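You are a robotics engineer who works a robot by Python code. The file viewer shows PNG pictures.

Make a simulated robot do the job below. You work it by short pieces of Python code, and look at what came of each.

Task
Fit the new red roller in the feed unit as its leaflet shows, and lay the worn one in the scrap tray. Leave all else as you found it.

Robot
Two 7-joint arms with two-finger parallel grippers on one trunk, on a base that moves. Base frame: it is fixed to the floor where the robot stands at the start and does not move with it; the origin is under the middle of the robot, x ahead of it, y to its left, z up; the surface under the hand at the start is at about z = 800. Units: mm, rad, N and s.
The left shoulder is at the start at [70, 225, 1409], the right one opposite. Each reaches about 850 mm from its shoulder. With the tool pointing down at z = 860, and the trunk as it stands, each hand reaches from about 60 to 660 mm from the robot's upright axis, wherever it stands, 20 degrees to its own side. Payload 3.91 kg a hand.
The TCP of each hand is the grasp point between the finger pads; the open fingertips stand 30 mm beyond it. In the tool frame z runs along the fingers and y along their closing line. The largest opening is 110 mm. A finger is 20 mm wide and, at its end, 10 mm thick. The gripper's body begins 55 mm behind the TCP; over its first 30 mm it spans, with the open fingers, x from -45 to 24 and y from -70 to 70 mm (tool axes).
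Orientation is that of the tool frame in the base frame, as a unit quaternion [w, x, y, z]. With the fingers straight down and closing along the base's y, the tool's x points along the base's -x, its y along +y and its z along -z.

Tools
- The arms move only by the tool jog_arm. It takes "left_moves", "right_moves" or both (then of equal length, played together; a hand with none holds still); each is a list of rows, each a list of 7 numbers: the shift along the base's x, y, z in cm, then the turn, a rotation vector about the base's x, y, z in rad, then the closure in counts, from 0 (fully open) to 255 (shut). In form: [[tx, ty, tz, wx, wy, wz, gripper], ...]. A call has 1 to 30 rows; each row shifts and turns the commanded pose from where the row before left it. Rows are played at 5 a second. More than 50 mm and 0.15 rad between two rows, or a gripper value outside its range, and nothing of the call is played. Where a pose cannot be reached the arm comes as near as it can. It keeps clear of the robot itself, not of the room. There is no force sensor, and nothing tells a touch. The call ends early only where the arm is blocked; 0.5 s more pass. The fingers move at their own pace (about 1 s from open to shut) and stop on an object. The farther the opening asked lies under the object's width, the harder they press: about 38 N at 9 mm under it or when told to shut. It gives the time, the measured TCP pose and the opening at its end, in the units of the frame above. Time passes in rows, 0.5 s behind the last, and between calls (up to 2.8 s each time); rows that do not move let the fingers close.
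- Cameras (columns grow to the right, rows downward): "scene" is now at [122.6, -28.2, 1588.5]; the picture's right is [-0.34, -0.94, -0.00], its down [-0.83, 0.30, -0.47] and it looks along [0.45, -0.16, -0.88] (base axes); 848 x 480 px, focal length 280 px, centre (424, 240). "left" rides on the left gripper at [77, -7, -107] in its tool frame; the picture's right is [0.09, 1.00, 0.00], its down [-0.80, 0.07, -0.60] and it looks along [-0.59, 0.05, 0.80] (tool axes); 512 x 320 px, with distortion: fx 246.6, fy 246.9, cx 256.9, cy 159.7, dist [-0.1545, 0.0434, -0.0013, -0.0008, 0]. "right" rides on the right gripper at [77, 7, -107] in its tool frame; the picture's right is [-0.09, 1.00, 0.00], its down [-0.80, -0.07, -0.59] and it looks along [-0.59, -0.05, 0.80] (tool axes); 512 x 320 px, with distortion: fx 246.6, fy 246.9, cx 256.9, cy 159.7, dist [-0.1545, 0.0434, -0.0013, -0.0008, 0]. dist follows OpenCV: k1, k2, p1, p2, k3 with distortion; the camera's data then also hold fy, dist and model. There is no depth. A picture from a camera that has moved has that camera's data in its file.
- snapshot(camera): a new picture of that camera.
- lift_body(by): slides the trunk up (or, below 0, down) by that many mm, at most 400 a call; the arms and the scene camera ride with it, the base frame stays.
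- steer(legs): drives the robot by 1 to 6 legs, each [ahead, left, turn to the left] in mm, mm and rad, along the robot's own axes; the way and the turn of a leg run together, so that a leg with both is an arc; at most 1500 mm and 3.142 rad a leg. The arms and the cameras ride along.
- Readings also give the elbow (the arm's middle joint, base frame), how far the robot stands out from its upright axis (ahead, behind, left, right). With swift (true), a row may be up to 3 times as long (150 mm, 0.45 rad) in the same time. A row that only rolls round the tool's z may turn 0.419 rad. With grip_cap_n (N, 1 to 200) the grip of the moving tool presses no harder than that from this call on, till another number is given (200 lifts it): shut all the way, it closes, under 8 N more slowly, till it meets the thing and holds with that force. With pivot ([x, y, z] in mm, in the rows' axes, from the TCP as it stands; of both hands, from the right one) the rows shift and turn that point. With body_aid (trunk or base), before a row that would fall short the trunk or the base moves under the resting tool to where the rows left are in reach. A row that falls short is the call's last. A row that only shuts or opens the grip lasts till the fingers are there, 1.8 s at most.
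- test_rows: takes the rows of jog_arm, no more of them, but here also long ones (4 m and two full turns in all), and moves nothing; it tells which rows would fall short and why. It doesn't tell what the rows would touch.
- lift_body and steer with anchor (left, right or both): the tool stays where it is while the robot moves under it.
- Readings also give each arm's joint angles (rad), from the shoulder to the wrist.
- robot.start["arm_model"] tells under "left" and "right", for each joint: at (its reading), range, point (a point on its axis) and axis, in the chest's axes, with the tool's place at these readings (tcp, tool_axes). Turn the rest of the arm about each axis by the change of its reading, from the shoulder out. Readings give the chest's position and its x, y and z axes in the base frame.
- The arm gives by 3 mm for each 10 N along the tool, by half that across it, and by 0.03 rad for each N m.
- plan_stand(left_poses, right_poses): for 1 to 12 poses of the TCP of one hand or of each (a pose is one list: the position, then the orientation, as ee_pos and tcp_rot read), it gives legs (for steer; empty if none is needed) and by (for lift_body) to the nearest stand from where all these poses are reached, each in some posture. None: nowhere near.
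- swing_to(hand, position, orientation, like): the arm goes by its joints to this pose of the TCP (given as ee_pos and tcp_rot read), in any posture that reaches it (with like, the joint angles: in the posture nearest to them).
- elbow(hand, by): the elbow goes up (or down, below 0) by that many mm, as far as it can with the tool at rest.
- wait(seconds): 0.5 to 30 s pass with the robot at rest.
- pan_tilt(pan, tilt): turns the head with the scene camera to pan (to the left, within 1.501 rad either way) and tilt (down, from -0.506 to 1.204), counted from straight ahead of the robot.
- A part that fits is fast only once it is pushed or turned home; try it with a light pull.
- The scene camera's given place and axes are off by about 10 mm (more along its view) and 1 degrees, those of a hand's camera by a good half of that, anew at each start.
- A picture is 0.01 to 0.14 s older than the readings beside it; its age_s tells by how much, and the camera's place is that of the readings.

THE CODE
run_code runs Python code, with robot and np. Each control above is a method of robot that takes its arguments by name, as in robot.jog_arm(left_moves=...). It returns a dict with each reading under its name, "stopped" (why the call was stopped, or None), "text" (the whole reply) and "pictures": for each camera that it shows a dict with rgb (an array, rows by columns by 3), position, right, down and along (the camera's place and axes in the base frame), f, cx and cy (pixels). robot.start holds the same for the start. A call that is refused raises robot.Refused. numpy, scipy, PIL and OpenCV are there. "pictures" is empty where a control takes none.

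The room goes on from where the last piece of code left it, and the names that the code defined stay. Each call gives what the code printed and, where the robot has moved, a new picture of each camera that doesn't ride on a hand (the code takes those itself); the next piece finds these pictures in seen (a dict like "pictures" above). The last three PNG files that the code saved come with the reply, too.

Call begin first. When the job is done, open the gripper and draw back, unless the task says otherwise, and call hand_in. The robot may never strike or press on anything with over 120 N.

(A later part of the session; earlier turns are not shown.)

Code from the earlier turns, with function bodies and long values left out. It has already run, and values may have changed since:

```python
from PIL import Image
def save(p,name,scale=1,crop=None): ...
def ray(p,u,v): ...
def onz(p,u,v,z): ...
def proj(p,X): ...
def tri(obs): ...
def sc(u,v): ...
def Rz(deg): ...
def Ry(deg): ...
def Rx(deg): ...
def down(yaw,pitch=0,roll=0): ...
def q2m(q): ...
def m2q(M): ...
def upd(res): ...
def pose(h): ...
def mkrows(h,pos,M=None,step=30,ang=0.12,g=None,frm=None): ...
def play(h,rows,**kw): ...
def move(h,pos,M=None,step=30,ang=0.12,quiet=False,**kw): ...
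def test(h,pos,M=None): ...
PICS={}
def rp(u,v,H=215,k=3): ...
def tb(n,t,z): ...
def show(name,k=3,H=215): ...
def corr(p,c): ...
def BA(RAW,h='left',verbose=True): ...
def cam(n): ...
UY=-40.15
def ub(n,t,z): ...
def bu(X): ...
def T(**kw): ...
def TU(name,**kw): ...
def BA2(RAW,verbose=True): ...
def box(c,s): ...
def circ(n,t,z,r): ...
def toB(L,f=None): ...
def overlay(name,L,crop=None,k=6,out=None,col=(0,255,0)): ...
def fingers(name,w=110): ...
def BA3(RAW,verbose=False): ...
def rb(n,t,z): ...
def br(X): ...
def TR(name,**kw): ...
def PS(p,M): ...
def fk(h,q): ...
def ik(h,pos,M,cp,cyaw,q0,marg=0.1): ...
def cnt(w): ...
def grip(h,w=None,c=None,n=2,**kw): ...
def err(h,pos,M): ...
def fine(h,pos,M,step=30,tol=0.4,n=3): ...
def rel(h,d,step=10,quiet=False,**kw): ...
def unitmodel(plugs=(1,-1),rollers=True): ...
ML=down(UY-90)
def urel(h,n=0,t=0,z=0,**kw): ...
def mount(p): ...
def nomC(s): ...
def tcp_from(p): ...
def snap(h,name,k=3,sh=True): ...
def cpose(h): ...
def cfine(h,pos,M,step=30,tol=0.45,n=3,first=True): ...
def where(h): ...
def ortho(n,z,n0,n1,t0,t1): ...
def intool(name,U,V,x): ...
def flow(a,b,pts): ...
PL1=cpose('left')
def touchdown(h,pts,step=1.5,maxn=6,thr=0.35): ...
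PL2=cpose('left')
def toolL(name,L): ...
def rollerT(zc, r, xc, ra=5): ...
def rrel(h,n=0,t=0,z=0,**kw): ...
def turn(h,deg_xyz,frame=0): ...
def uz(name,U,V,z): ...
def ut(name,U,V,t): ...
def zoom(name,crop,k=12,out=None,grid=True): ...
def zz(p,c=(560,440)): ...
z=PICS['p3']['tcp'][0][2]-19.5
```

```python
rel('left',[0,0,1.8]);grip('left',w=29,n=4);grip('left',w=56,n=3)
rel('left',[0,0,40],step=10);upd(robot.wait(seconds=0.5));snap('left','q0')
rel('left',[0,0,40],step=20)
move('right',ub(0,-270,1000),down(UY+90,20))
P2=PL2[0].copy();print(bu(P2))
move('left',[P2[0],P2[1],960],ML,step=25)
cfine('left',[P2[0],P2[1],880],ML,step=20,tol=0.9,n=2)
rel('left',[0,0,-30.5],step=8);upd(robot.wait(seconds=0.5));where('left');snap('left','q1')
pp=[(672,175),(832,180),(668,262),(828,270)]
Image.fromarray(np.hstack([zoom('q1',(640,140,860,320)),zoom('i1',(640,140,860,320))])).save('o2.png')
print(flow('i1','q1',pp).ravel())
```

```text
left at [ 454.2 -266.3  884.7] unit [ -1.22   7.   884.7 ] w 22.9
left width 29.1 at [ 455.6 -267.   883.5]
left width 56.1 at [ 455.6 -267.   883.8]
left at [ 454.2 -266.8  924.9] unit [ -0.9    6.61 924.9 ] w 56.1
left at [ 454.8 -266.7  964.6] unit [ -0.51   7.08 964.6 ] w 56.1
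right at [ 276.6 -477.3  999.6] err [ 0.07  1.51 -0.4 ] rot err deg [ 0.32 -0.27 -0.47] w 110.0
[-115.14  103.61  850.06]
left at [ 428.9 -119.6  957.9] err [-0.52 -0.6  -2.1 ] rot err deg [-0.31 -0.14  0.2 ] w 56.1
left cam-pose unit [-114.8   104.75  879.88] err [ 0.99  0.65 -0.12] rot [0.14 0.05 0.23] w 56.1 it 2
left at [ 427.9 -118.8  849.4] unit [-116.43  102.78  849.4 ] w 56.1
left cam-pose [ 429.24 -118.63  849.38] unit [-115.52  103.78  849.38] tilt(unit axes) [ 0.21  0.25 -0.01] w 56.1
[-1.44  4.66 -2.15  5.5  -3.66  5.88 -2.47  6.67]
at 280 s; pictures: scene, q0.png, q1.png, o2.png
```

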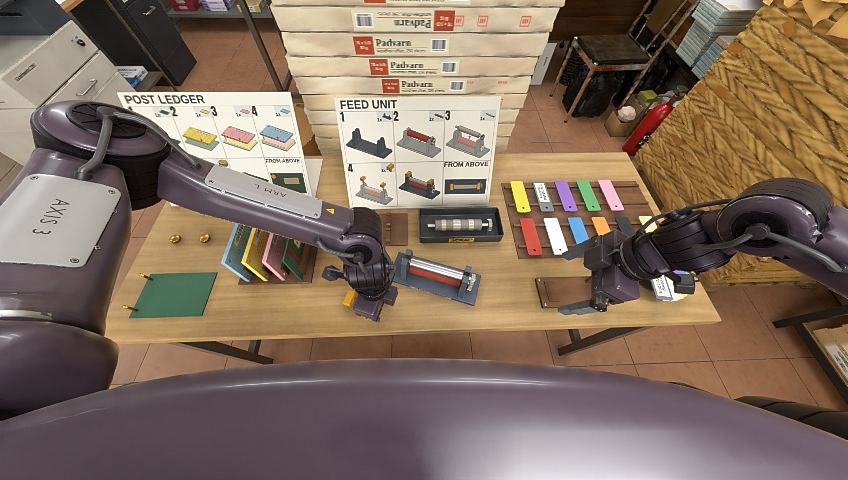

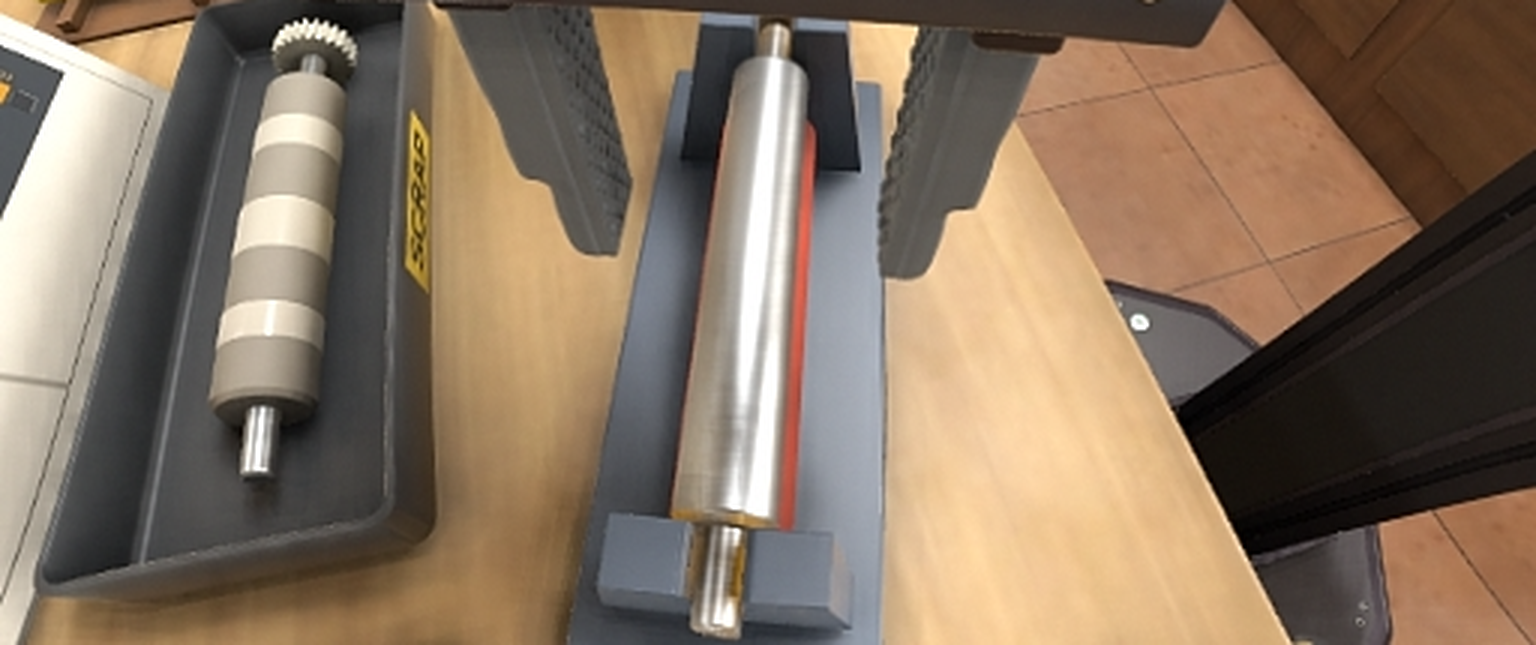

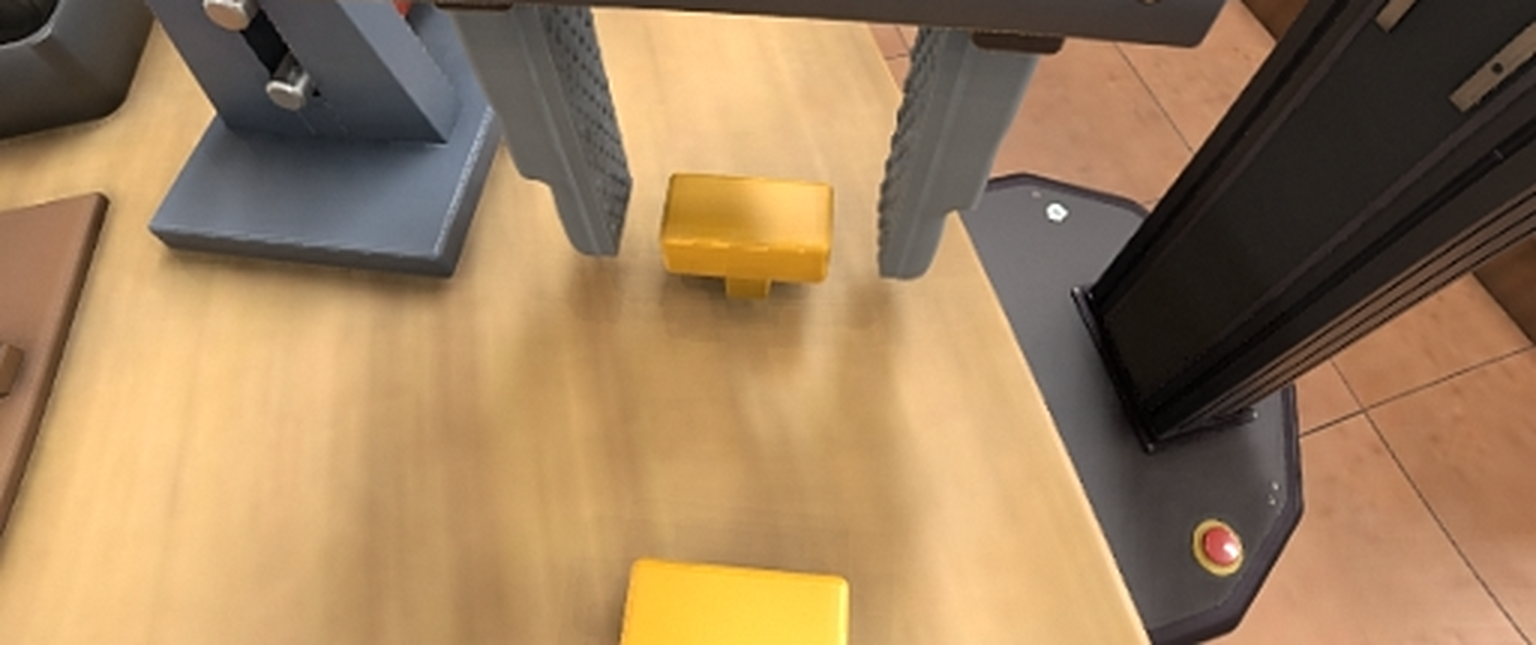

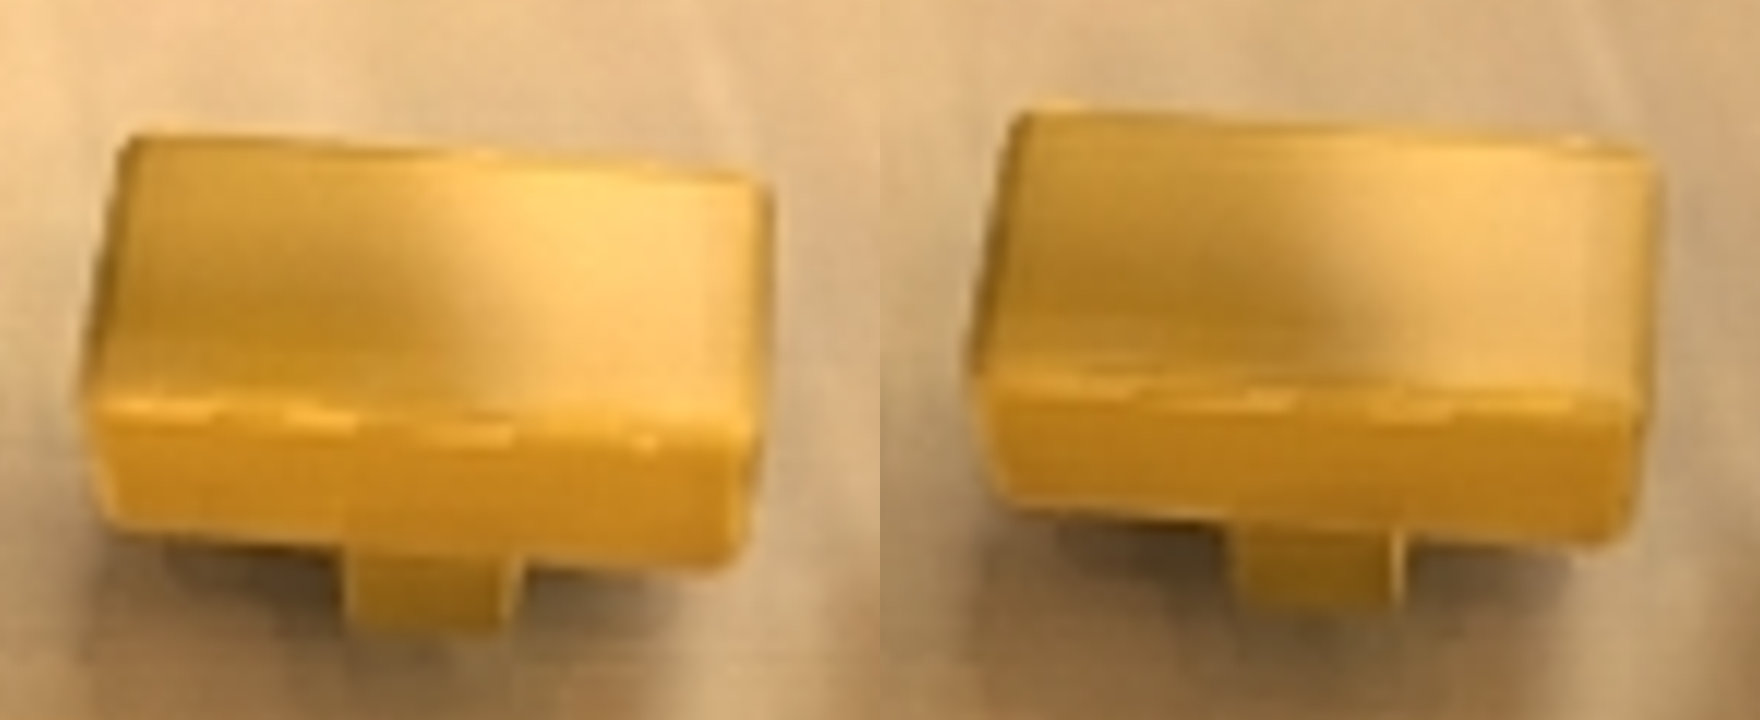

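```python
urel('left',0.5,1.2,0.3)
grip('left',c=cnt(24),n=6)
rel('left',[0,0,20],step=6);rel('left',[0,0,100],step=25)
upd(robot.wait(seconds=0.5));snap('left','q2',sh=False);print('plug in hand vs before',flow('h5','q2',[(750,172),(690,240),(810,245),(750,285)]).ravel())
move('left',ub(0.5,-75,968),ML,step=25)
cfine('left',ub(0.7,-75,941),ML,step=10,tol=0.9,n=2)
upd(robot.wait(seconds=0.5));snap('left','q3',sh=False);where('left')
Image.fromarray(np.hstack([zoom('q3',(630,150,890,430),10),zoom('h4',(630,150,890,430),10)])).save('o2.png')
```

```text
left at [ 428.4 -117.5  850.9] unit [-116.89  104.1   850.9 ] w 56.1
left width 34.9 at [ 428.5 -117.   850.4]
left at [ 430.  -116.6  870.1] unit [-116.25  105.82  870.1 ] w 34.9
left at [ 429.3 -116.4  970. ] unit [-116.91  105.52  970.  ] w 34.9
plug in hand vs before [ 6.59 -1.99 -0.19 -3.55  2.63  0.93  9.14 17.23]
left at [ 401.2 -331.6  968.2] err [-1.45 -1.52  0.2 ] rot err deg [-0.1  -0.05  0.05] w 34.9
left cam-pose unit [  0.06 -74.   938.95] err [ 0.15  1.18 -2.05] rot [ 0.09 -0.08 -0.31] w 34.9 it 2
left cam-pose [ 402.73 -329.2   938.83] unit [ -0.   -74.27 938.83] tilt(unit axes) [ 0.12  0.   -0.33] w 34.9
at 290 s; pictures: scene, o2.png
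```

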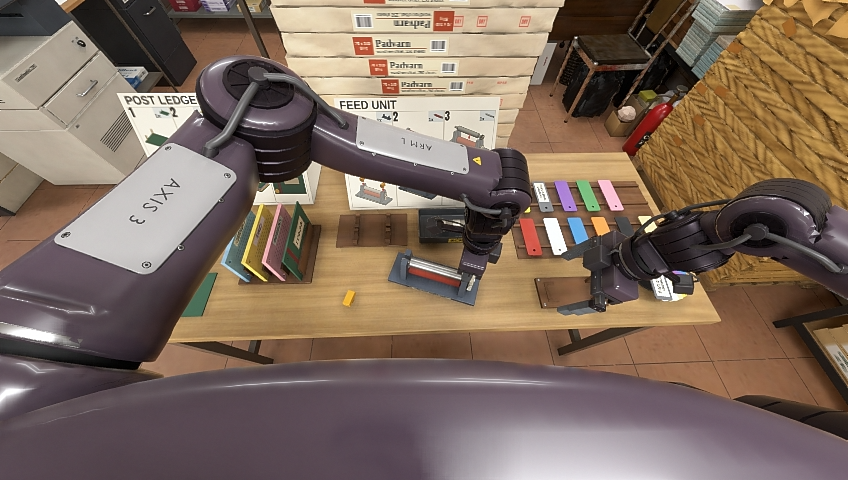

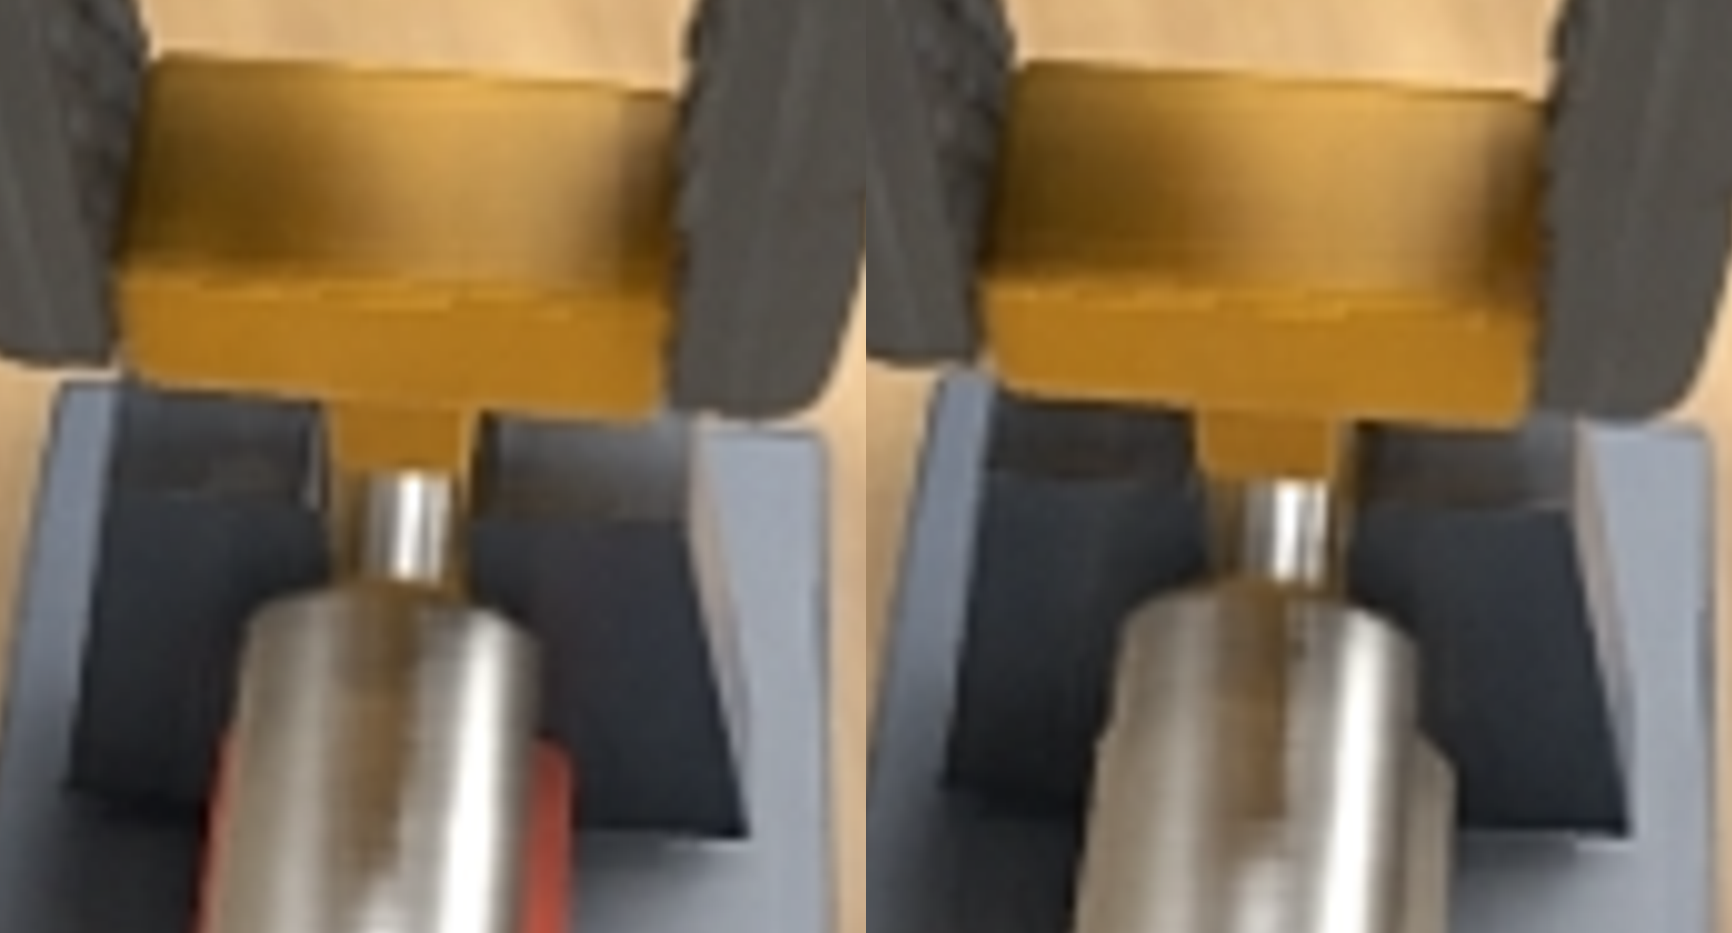

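```python
urel('left',0.2,-0.3,-14,step=2);upd(robot.wait(seconds=0.5));where('left');snap('left','q4',sh=False)
print(flow('h3','q4',[(150,50),(860,384),(648,370)]).ravel())
Image.fromarray(np.hstack([zoom('q4',(630,150,890,430),10),zoom('h3',(630,150,890,430),10)])).save('o2.png')
```

```text
left at [ 401.8 -330.9  925. ] unit [  0.38 -76.17 925.  ] w 34.9
left cam-pose [ 403.99 -329.23  926.8 ] unit [  0.97 -73.49 926.8 ] tilt(unit axes) [ 0.08  0.02 -0.48] w 34.9
[-4.85 -0.39 -2.19 -2.87 -1.23 -2.36]
at 292 s; pictures: scene, o2.png
```

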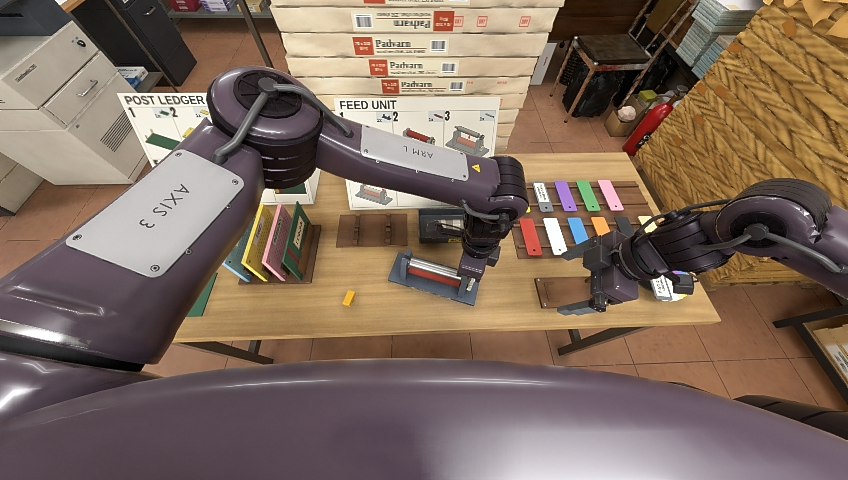

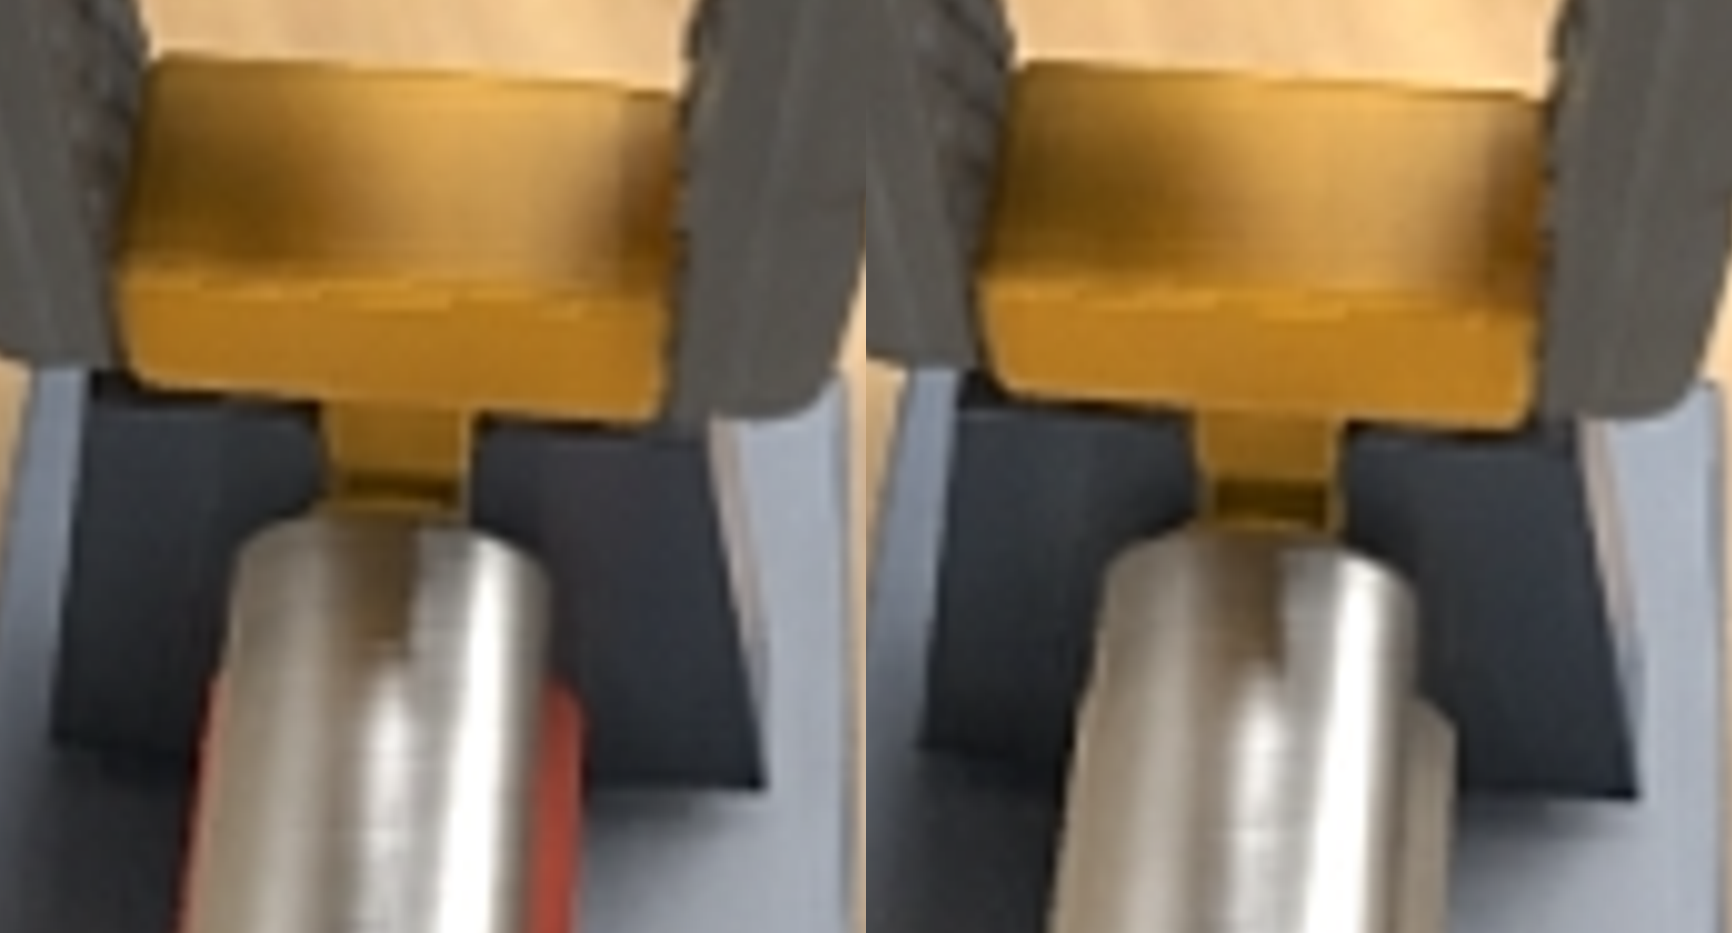

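```python
print(touchdown('left',[(150,50),(260,85),(420,55),(325,310),(320,112)],step=1.5,maxn=7,thr=0.35))
snap('left','q5',sh=False)
urel('left',0,0,-2.5);upd(robot.wait(seconds=0.6));snap('left','q6',sh=False);where('left')
print('more after press',flow('q5','q6',[(146,44),(860,380),(646,365)]).ravel())
print('vs original',flow('h2','q6',[(146,44),(860,380),(646,365)]).ravel())
Image.fromarray(np.hstack([zoom('q6',(630,150,890,430),10),zoom('h2',(630,150,890,430),10)])).save('o2.png')
```

```text
925.0 924.1 [-0.98 -0.92 -1.06 -0.82 -0.54 -1.07 -1.12 -0.5  -1.1  -0.65] 1.28
True
left at [ 401.6 -330.1  920.8] unit [ -0.29 -75.69 920.8 ] w 34.9
left cam-pose [ 403.17 -329.41  920.65] unit [  0.46 -74.15 920.65] tilt(unit axes) [ 0.11  0.04 -0.41] w 34.9
more after press [-3.63 -4.37  1.71 -2.67 -1.26 -1.69]
vs original [-1.93  2.67 -1.52 -0.43  0.21  0.91]
at 294 s; pictures: scene, o2.png
```

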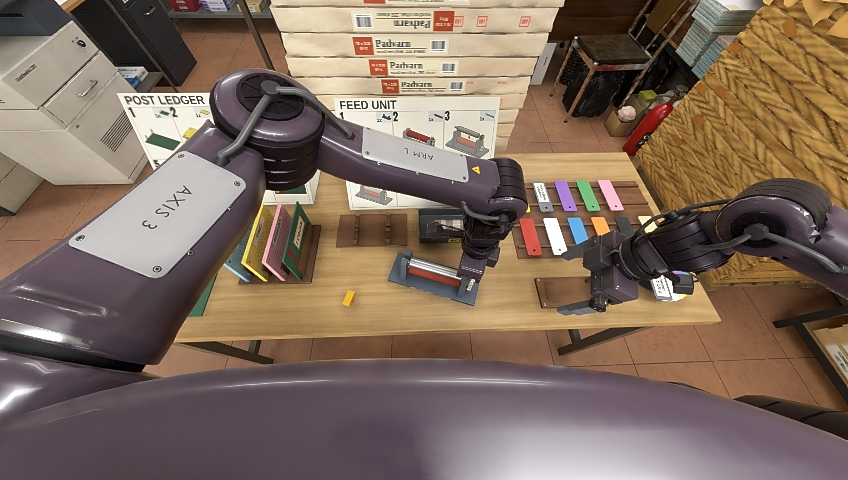

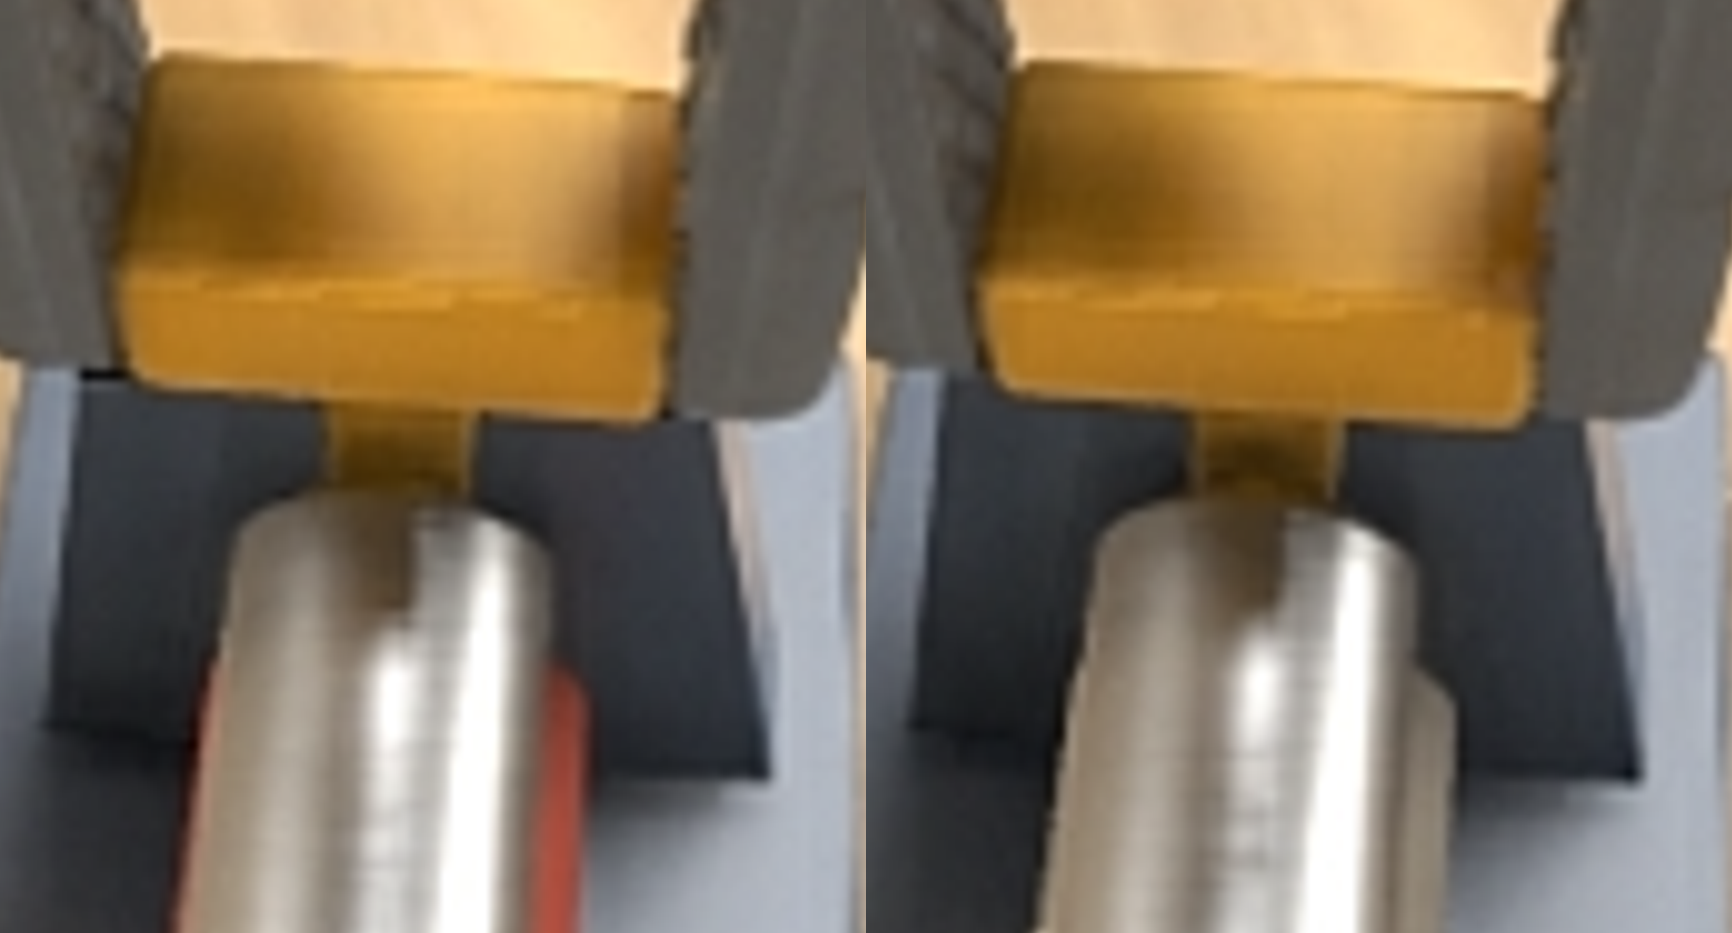

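```python
def press(h,pts,n,step=1.5):
    snap(h,'t0',sh=False)
    for i in range(n):
        rel(h,[0,0,-step],quiet=True);upd(robot.wait(seconds=0.6));p=snap(h,'t1',sh=False)
        f=flow('t0','t1',pts);print(round(p['tcp'][0][2],1),pose(h)[0][2],f.ravel(),round(np.linalg.norm(f,axis=1).mean(),2));PICS['t0']=PICS['t1']
press('left',[(146,46),(260,85),(415,55),(325,310),(860,380)],4)
snap('left','q7',sh=False)
print('vs original',flow('h2','q7',[(146,44),(860,380),(646,365)]).ravel())
Image.fromarray(np.hstack([zoom('q7',(630,150,890,430),10),zoom('h2',(630,150,890,430),10)])).save('o2.png')
```

```text
920.6 920.5 [-1.9  -2.82 -1.64 -2.32 -0.94 -2.6  -2.03 -2.05  0.91 -1.8 ] 2.78
920.5 920.4 [-0.16  0.07 -0.14  0.14 -0.11  0.18 -0.33  0.07  0.07  0.43] 0.27
920.7 920.5 [ 1.24  1.13  0.83  0.97  0.76  1.03  0.58 -0.   -0.05 -0.34] 1.03
920.7 920.5 [-0.23 -0.13 -0.04 -0.1  -0.03 -0.14 -0.14 -0.07  0.03  0.39] 0.21
vs original [-3.06  1.1  -0.36 -1.67  0.07 -1.38]
at 298 s; pictures: scene, o2.png
```

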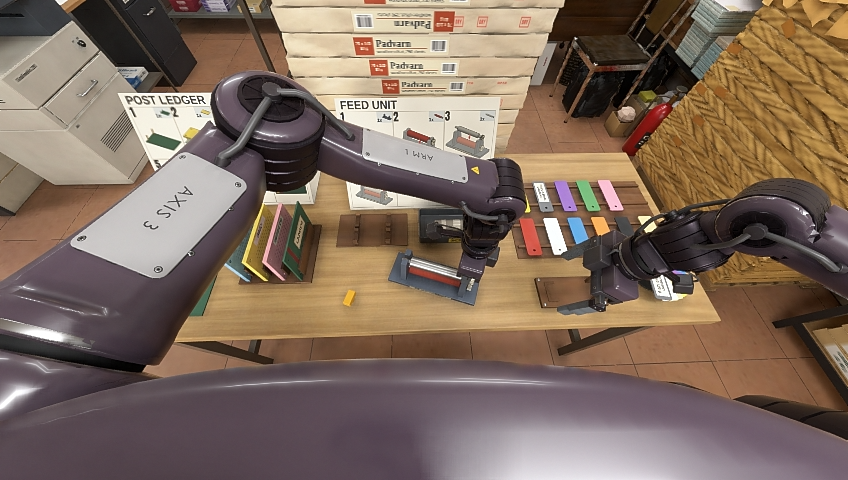

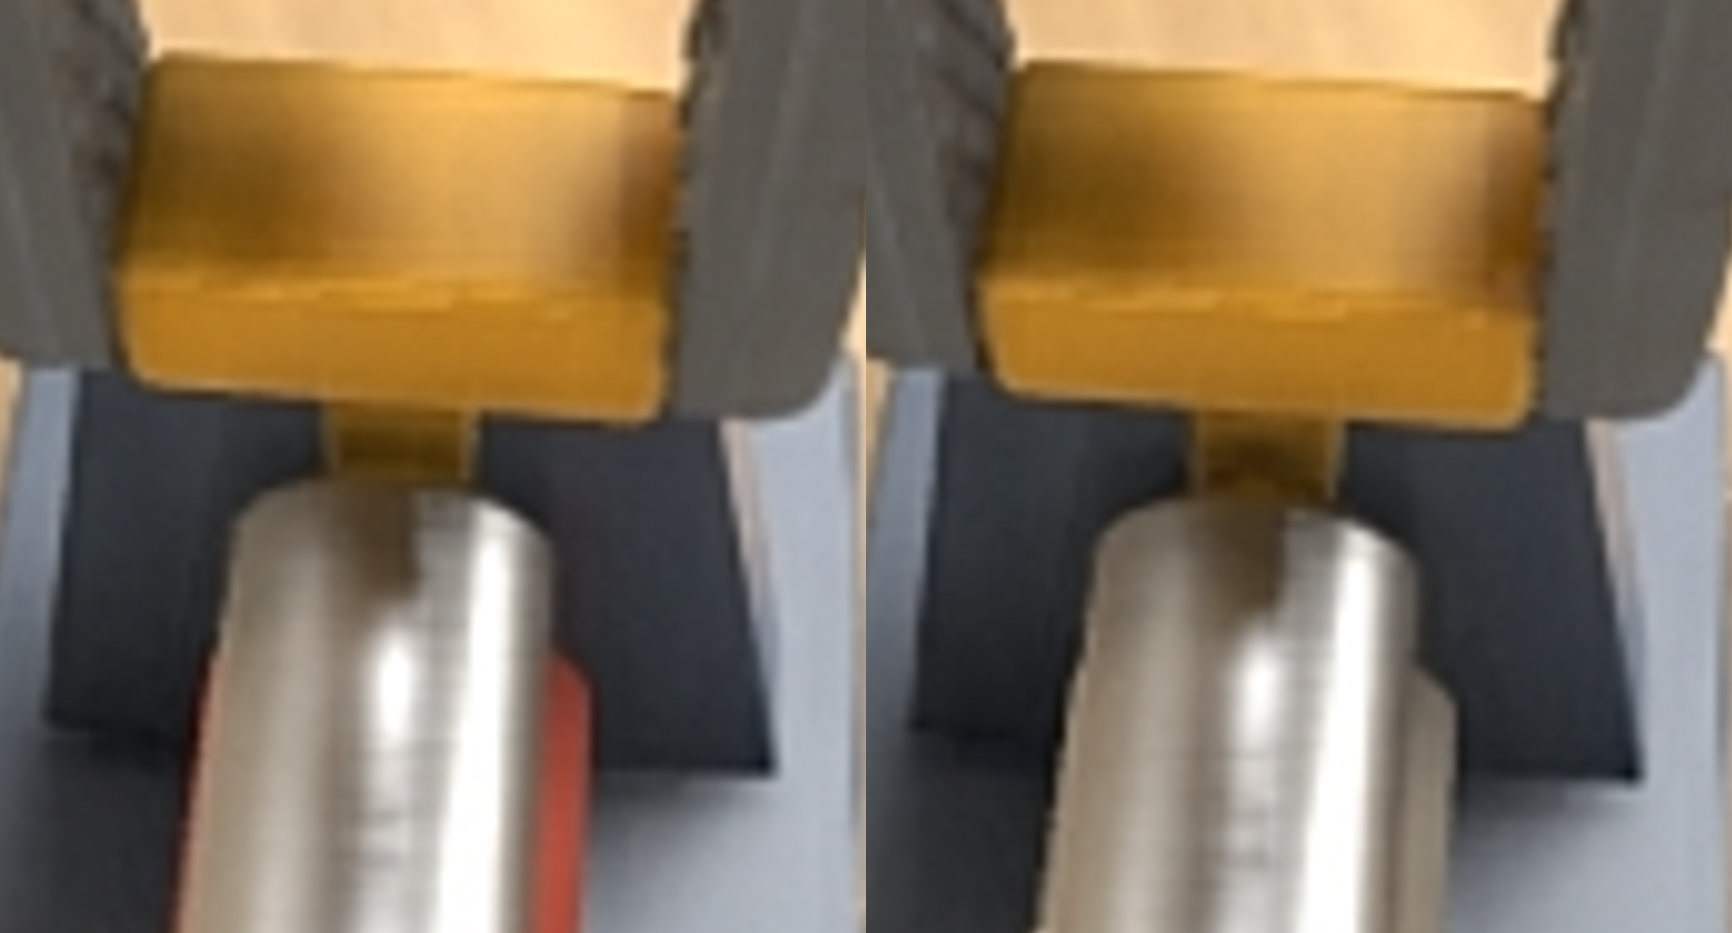

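```python
rel('left',[0,0,4.0]);grip('left',w=41,n=4);grip('left',w=60,n=3)
rel('left',[0,0,26],step=8);upd(robot.wait(seconds=0.5));snap('left','q8')
rel('left',[0,0,30],step=15)
P1=PL1[0].copy();print(bu(P1))
move('left',[P1[0],P1[1],970],ML,step=25)
cfine('left',[P1[0],P1[1],880],ML,step=20,tol=0.9,n=2)
rel('left',[0,0,-30.5],step=8);upd(robot.wait(seconds=0.5));where('left');snap('left','r1')
print(flow('g4','r1',[(675,163),(832,172),(668,255),(828,264)]).ravel())
```

```text
left at [ 402.  -329.6  920.5] unit [ -0.31 -75.05 920.5 ] w 34.9
left width 40.7 at [ 401.9 -329.7  920.1]
left width 59.9 at [ 401.9 -329.9  920.4]
left at [ 402.  -330.9  945.6] unit [  0.53 -76.04 945.6 ] w 59.9
left at [ 401.5 -329.1  976.1] unit [ -1.01 -74.99 976.1 ] w 59.9
[-121.94  183.84  849.35]
left at [476.9 -52.7 969.4] err [ 0.94  0.59 -0.6 ] rot err deg [-0.41  0.06  0.05] w 59.9
left cam-pose unit [-120.35  184.67  878.66] err [ 1.75 -0.39 -1.34] rot [ 0.35 -0.2  -0.02] w 59.9 it 2
left at [477.9 -52.9 847.8] unit [-120.71  185.39  847.8 ] w 59.9
left cam-pose [476.75 -53.3  848.42] unit [-121.32  184.34  848.42] tilt(unit axes) [0.36 0.03 0.01] w 59.9
[ 1.56 -1.34 -0.15 -1.19  1.2  -2.42  0.23 -2.36]
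at 310 s; pictures: scene, q8.png, r1.png
```

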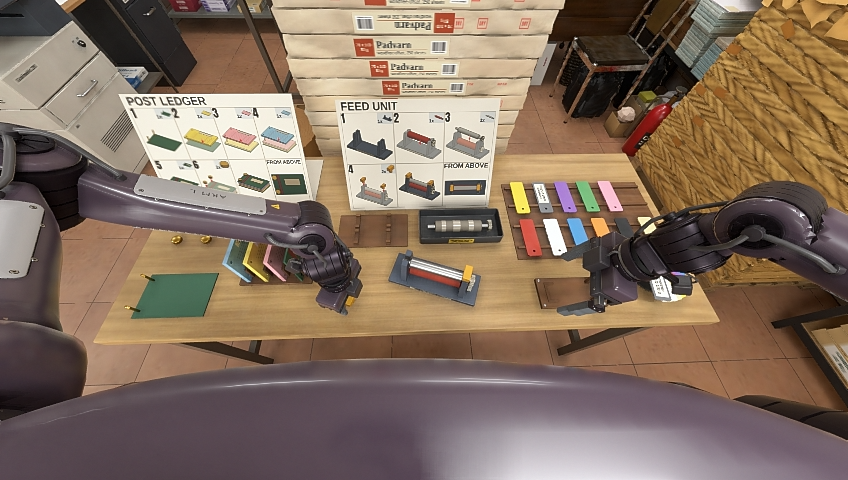

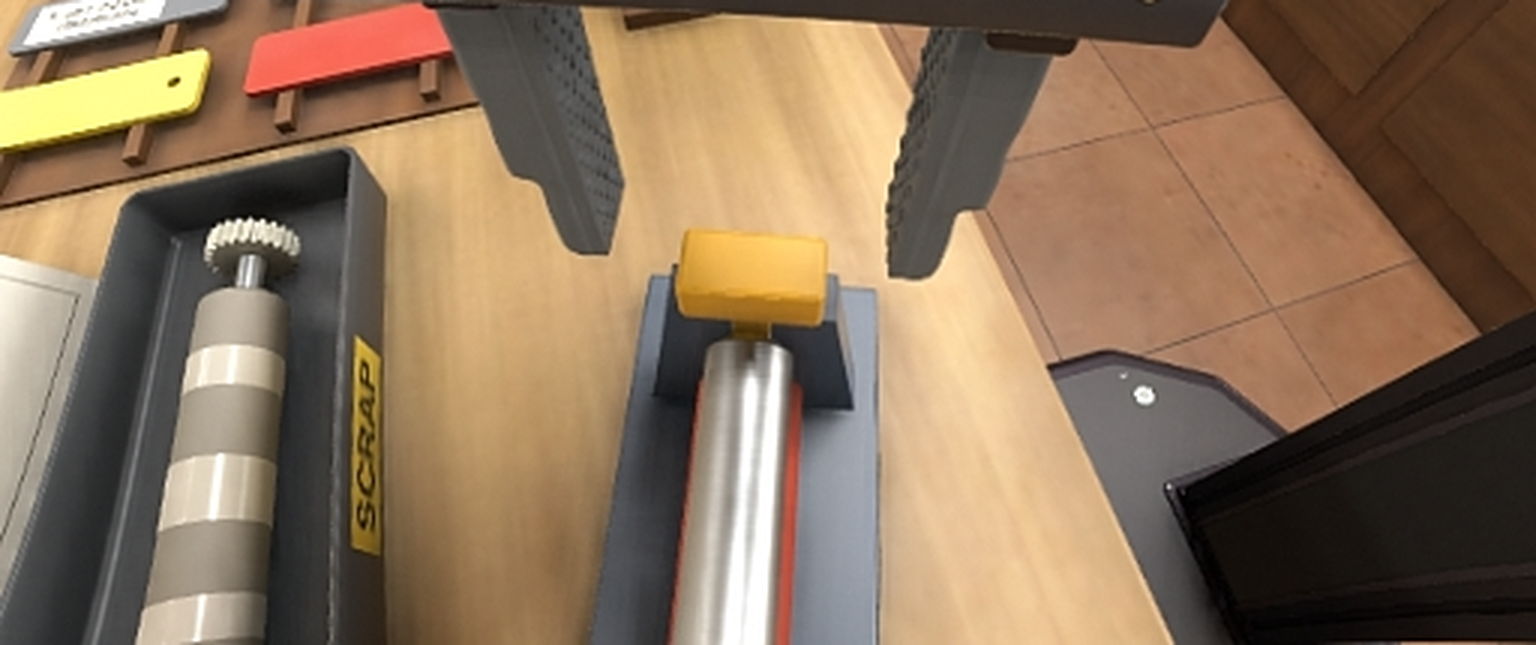

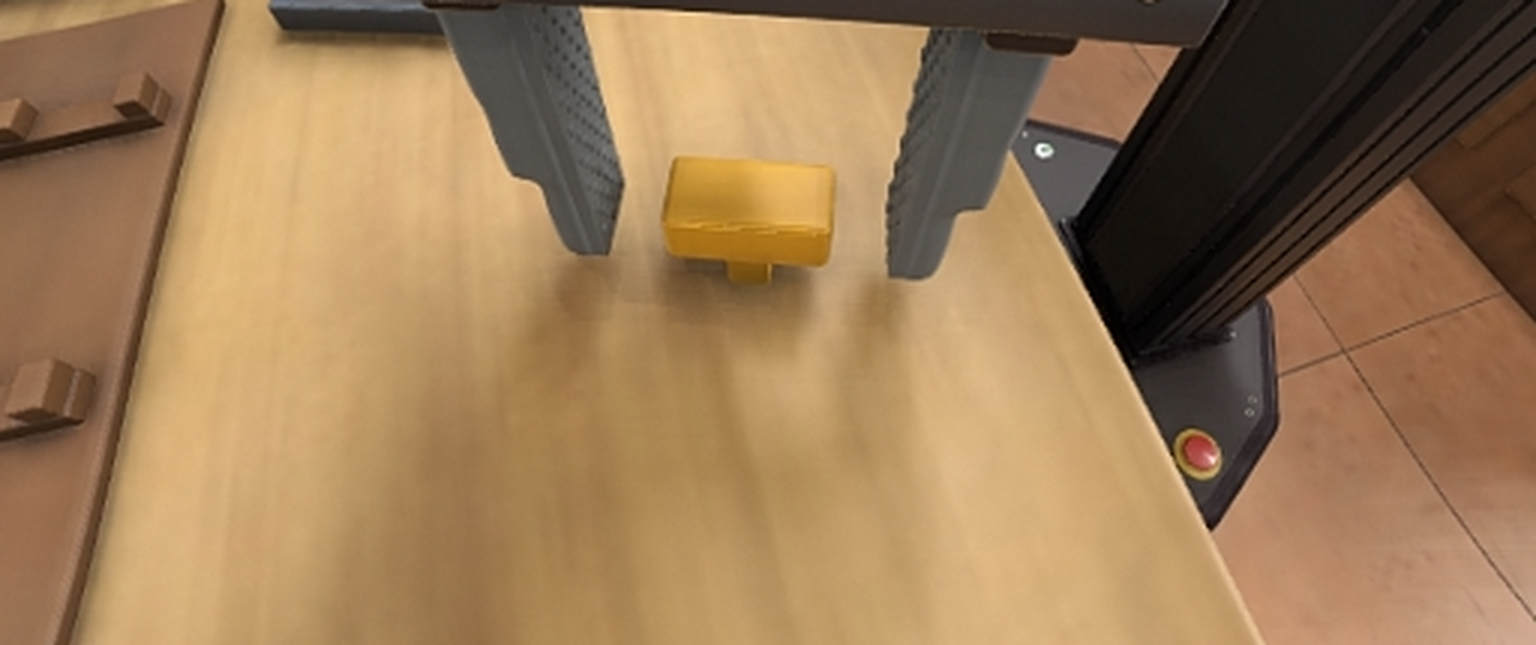

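```python
urel('left',0,-0.8,1.7)
grip('left',c=cnt(24),n=6)
rel('left',[0,0,20],step=6);rel('left',[0,0,100],step=25)
move('left',ub(0,76,968),ML,step=25)
cfine('left',ub(0,76,941),ML,step=10,tol=0.9,n=2)
upd(robot.wait(seconds=0.5));snap('left','r3',sh=False);where('left')
Image.fromarray(np.hstack([zoom('r3',(630,150,890,430),10),zoom('f2',(630,150,890,430),10)])).save('o2.png')
```

```text
left at [476.3 -53.9 851.1] unit [-121.28  183.6   851.1 ] w 59.9
left width 34.8 at [475.6 -54.8 849.1]
left at [475.1 -53.3 869.9] unit [-122.59  183.28  869.9 ] w 34.8
left at [476.9 -54.  970.4] unit [-120.76  183.91  970.4 ] w 34.8
left at [ 498.1 -213.   968.6] err [-1.53  1.34  0.6 ] rot err deg [ 0.    0.   -0.16] w 34.8
left cam-pose unit [  0.14  76.73 940.95] err [ 0.58  0.47 -0.05] rot [-0.3   0.28 -0.02] w 34.8 it 2
left cam-pose [ 500.12 -214.05  941.02] unit [  0.19  76.54 941.02] tilt(unit axes) [-0.39  0.04 -0.  ] w 34.8
at 320 s; pictures: scene, o2.png
```

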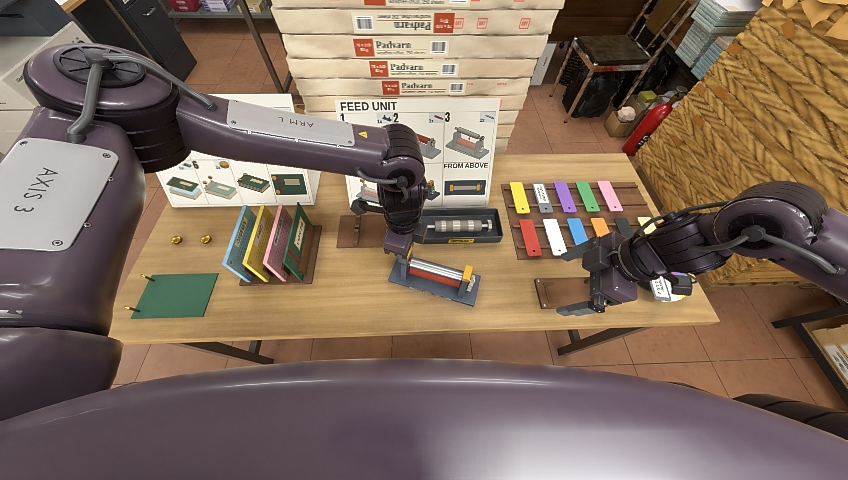

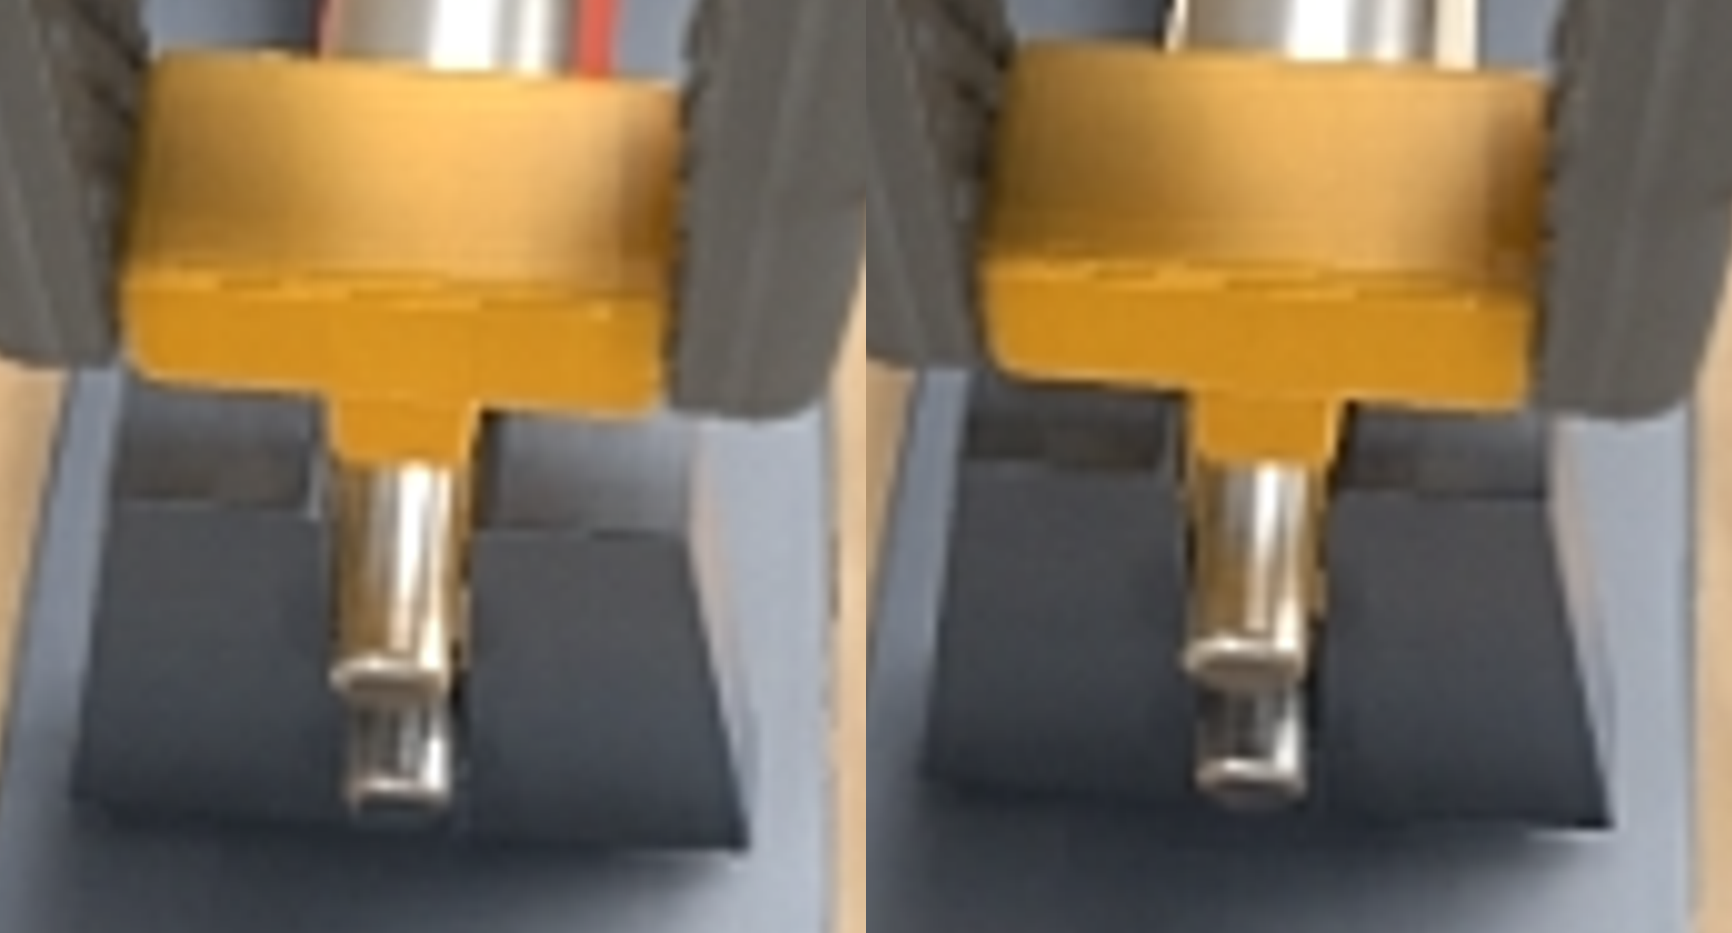

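```python
urel('left',0,0,-17,step=2);upd(robot.wait(seconds=0.5));where('left');snap('left','r4',sh=False)
print(flow('f1','r4',[(858,384),(648,372),(884,497),(604,478)]).ravel())
Image.fromarray(np.hstack([zoom('r4',(630,150,890,430),10),zoom('f1',(630,150,890,430),10)])).save('o2.png')
```

```text
left at [ 497.8 -214.9  924.2] unit [ -1.04  74.4  924.2 ] w 34.8
left cam-pose [ 499.17 -213.76  922.11] unit [ -0.73  76.15 922.11] tilt(unit axes) [-0.38  0.03  0.02] w 34.8
[2.19 2.15 0.52 2.31 1.73 2.96 1.89 3.28]
at 323 s; pictures: scene, o2.png
```

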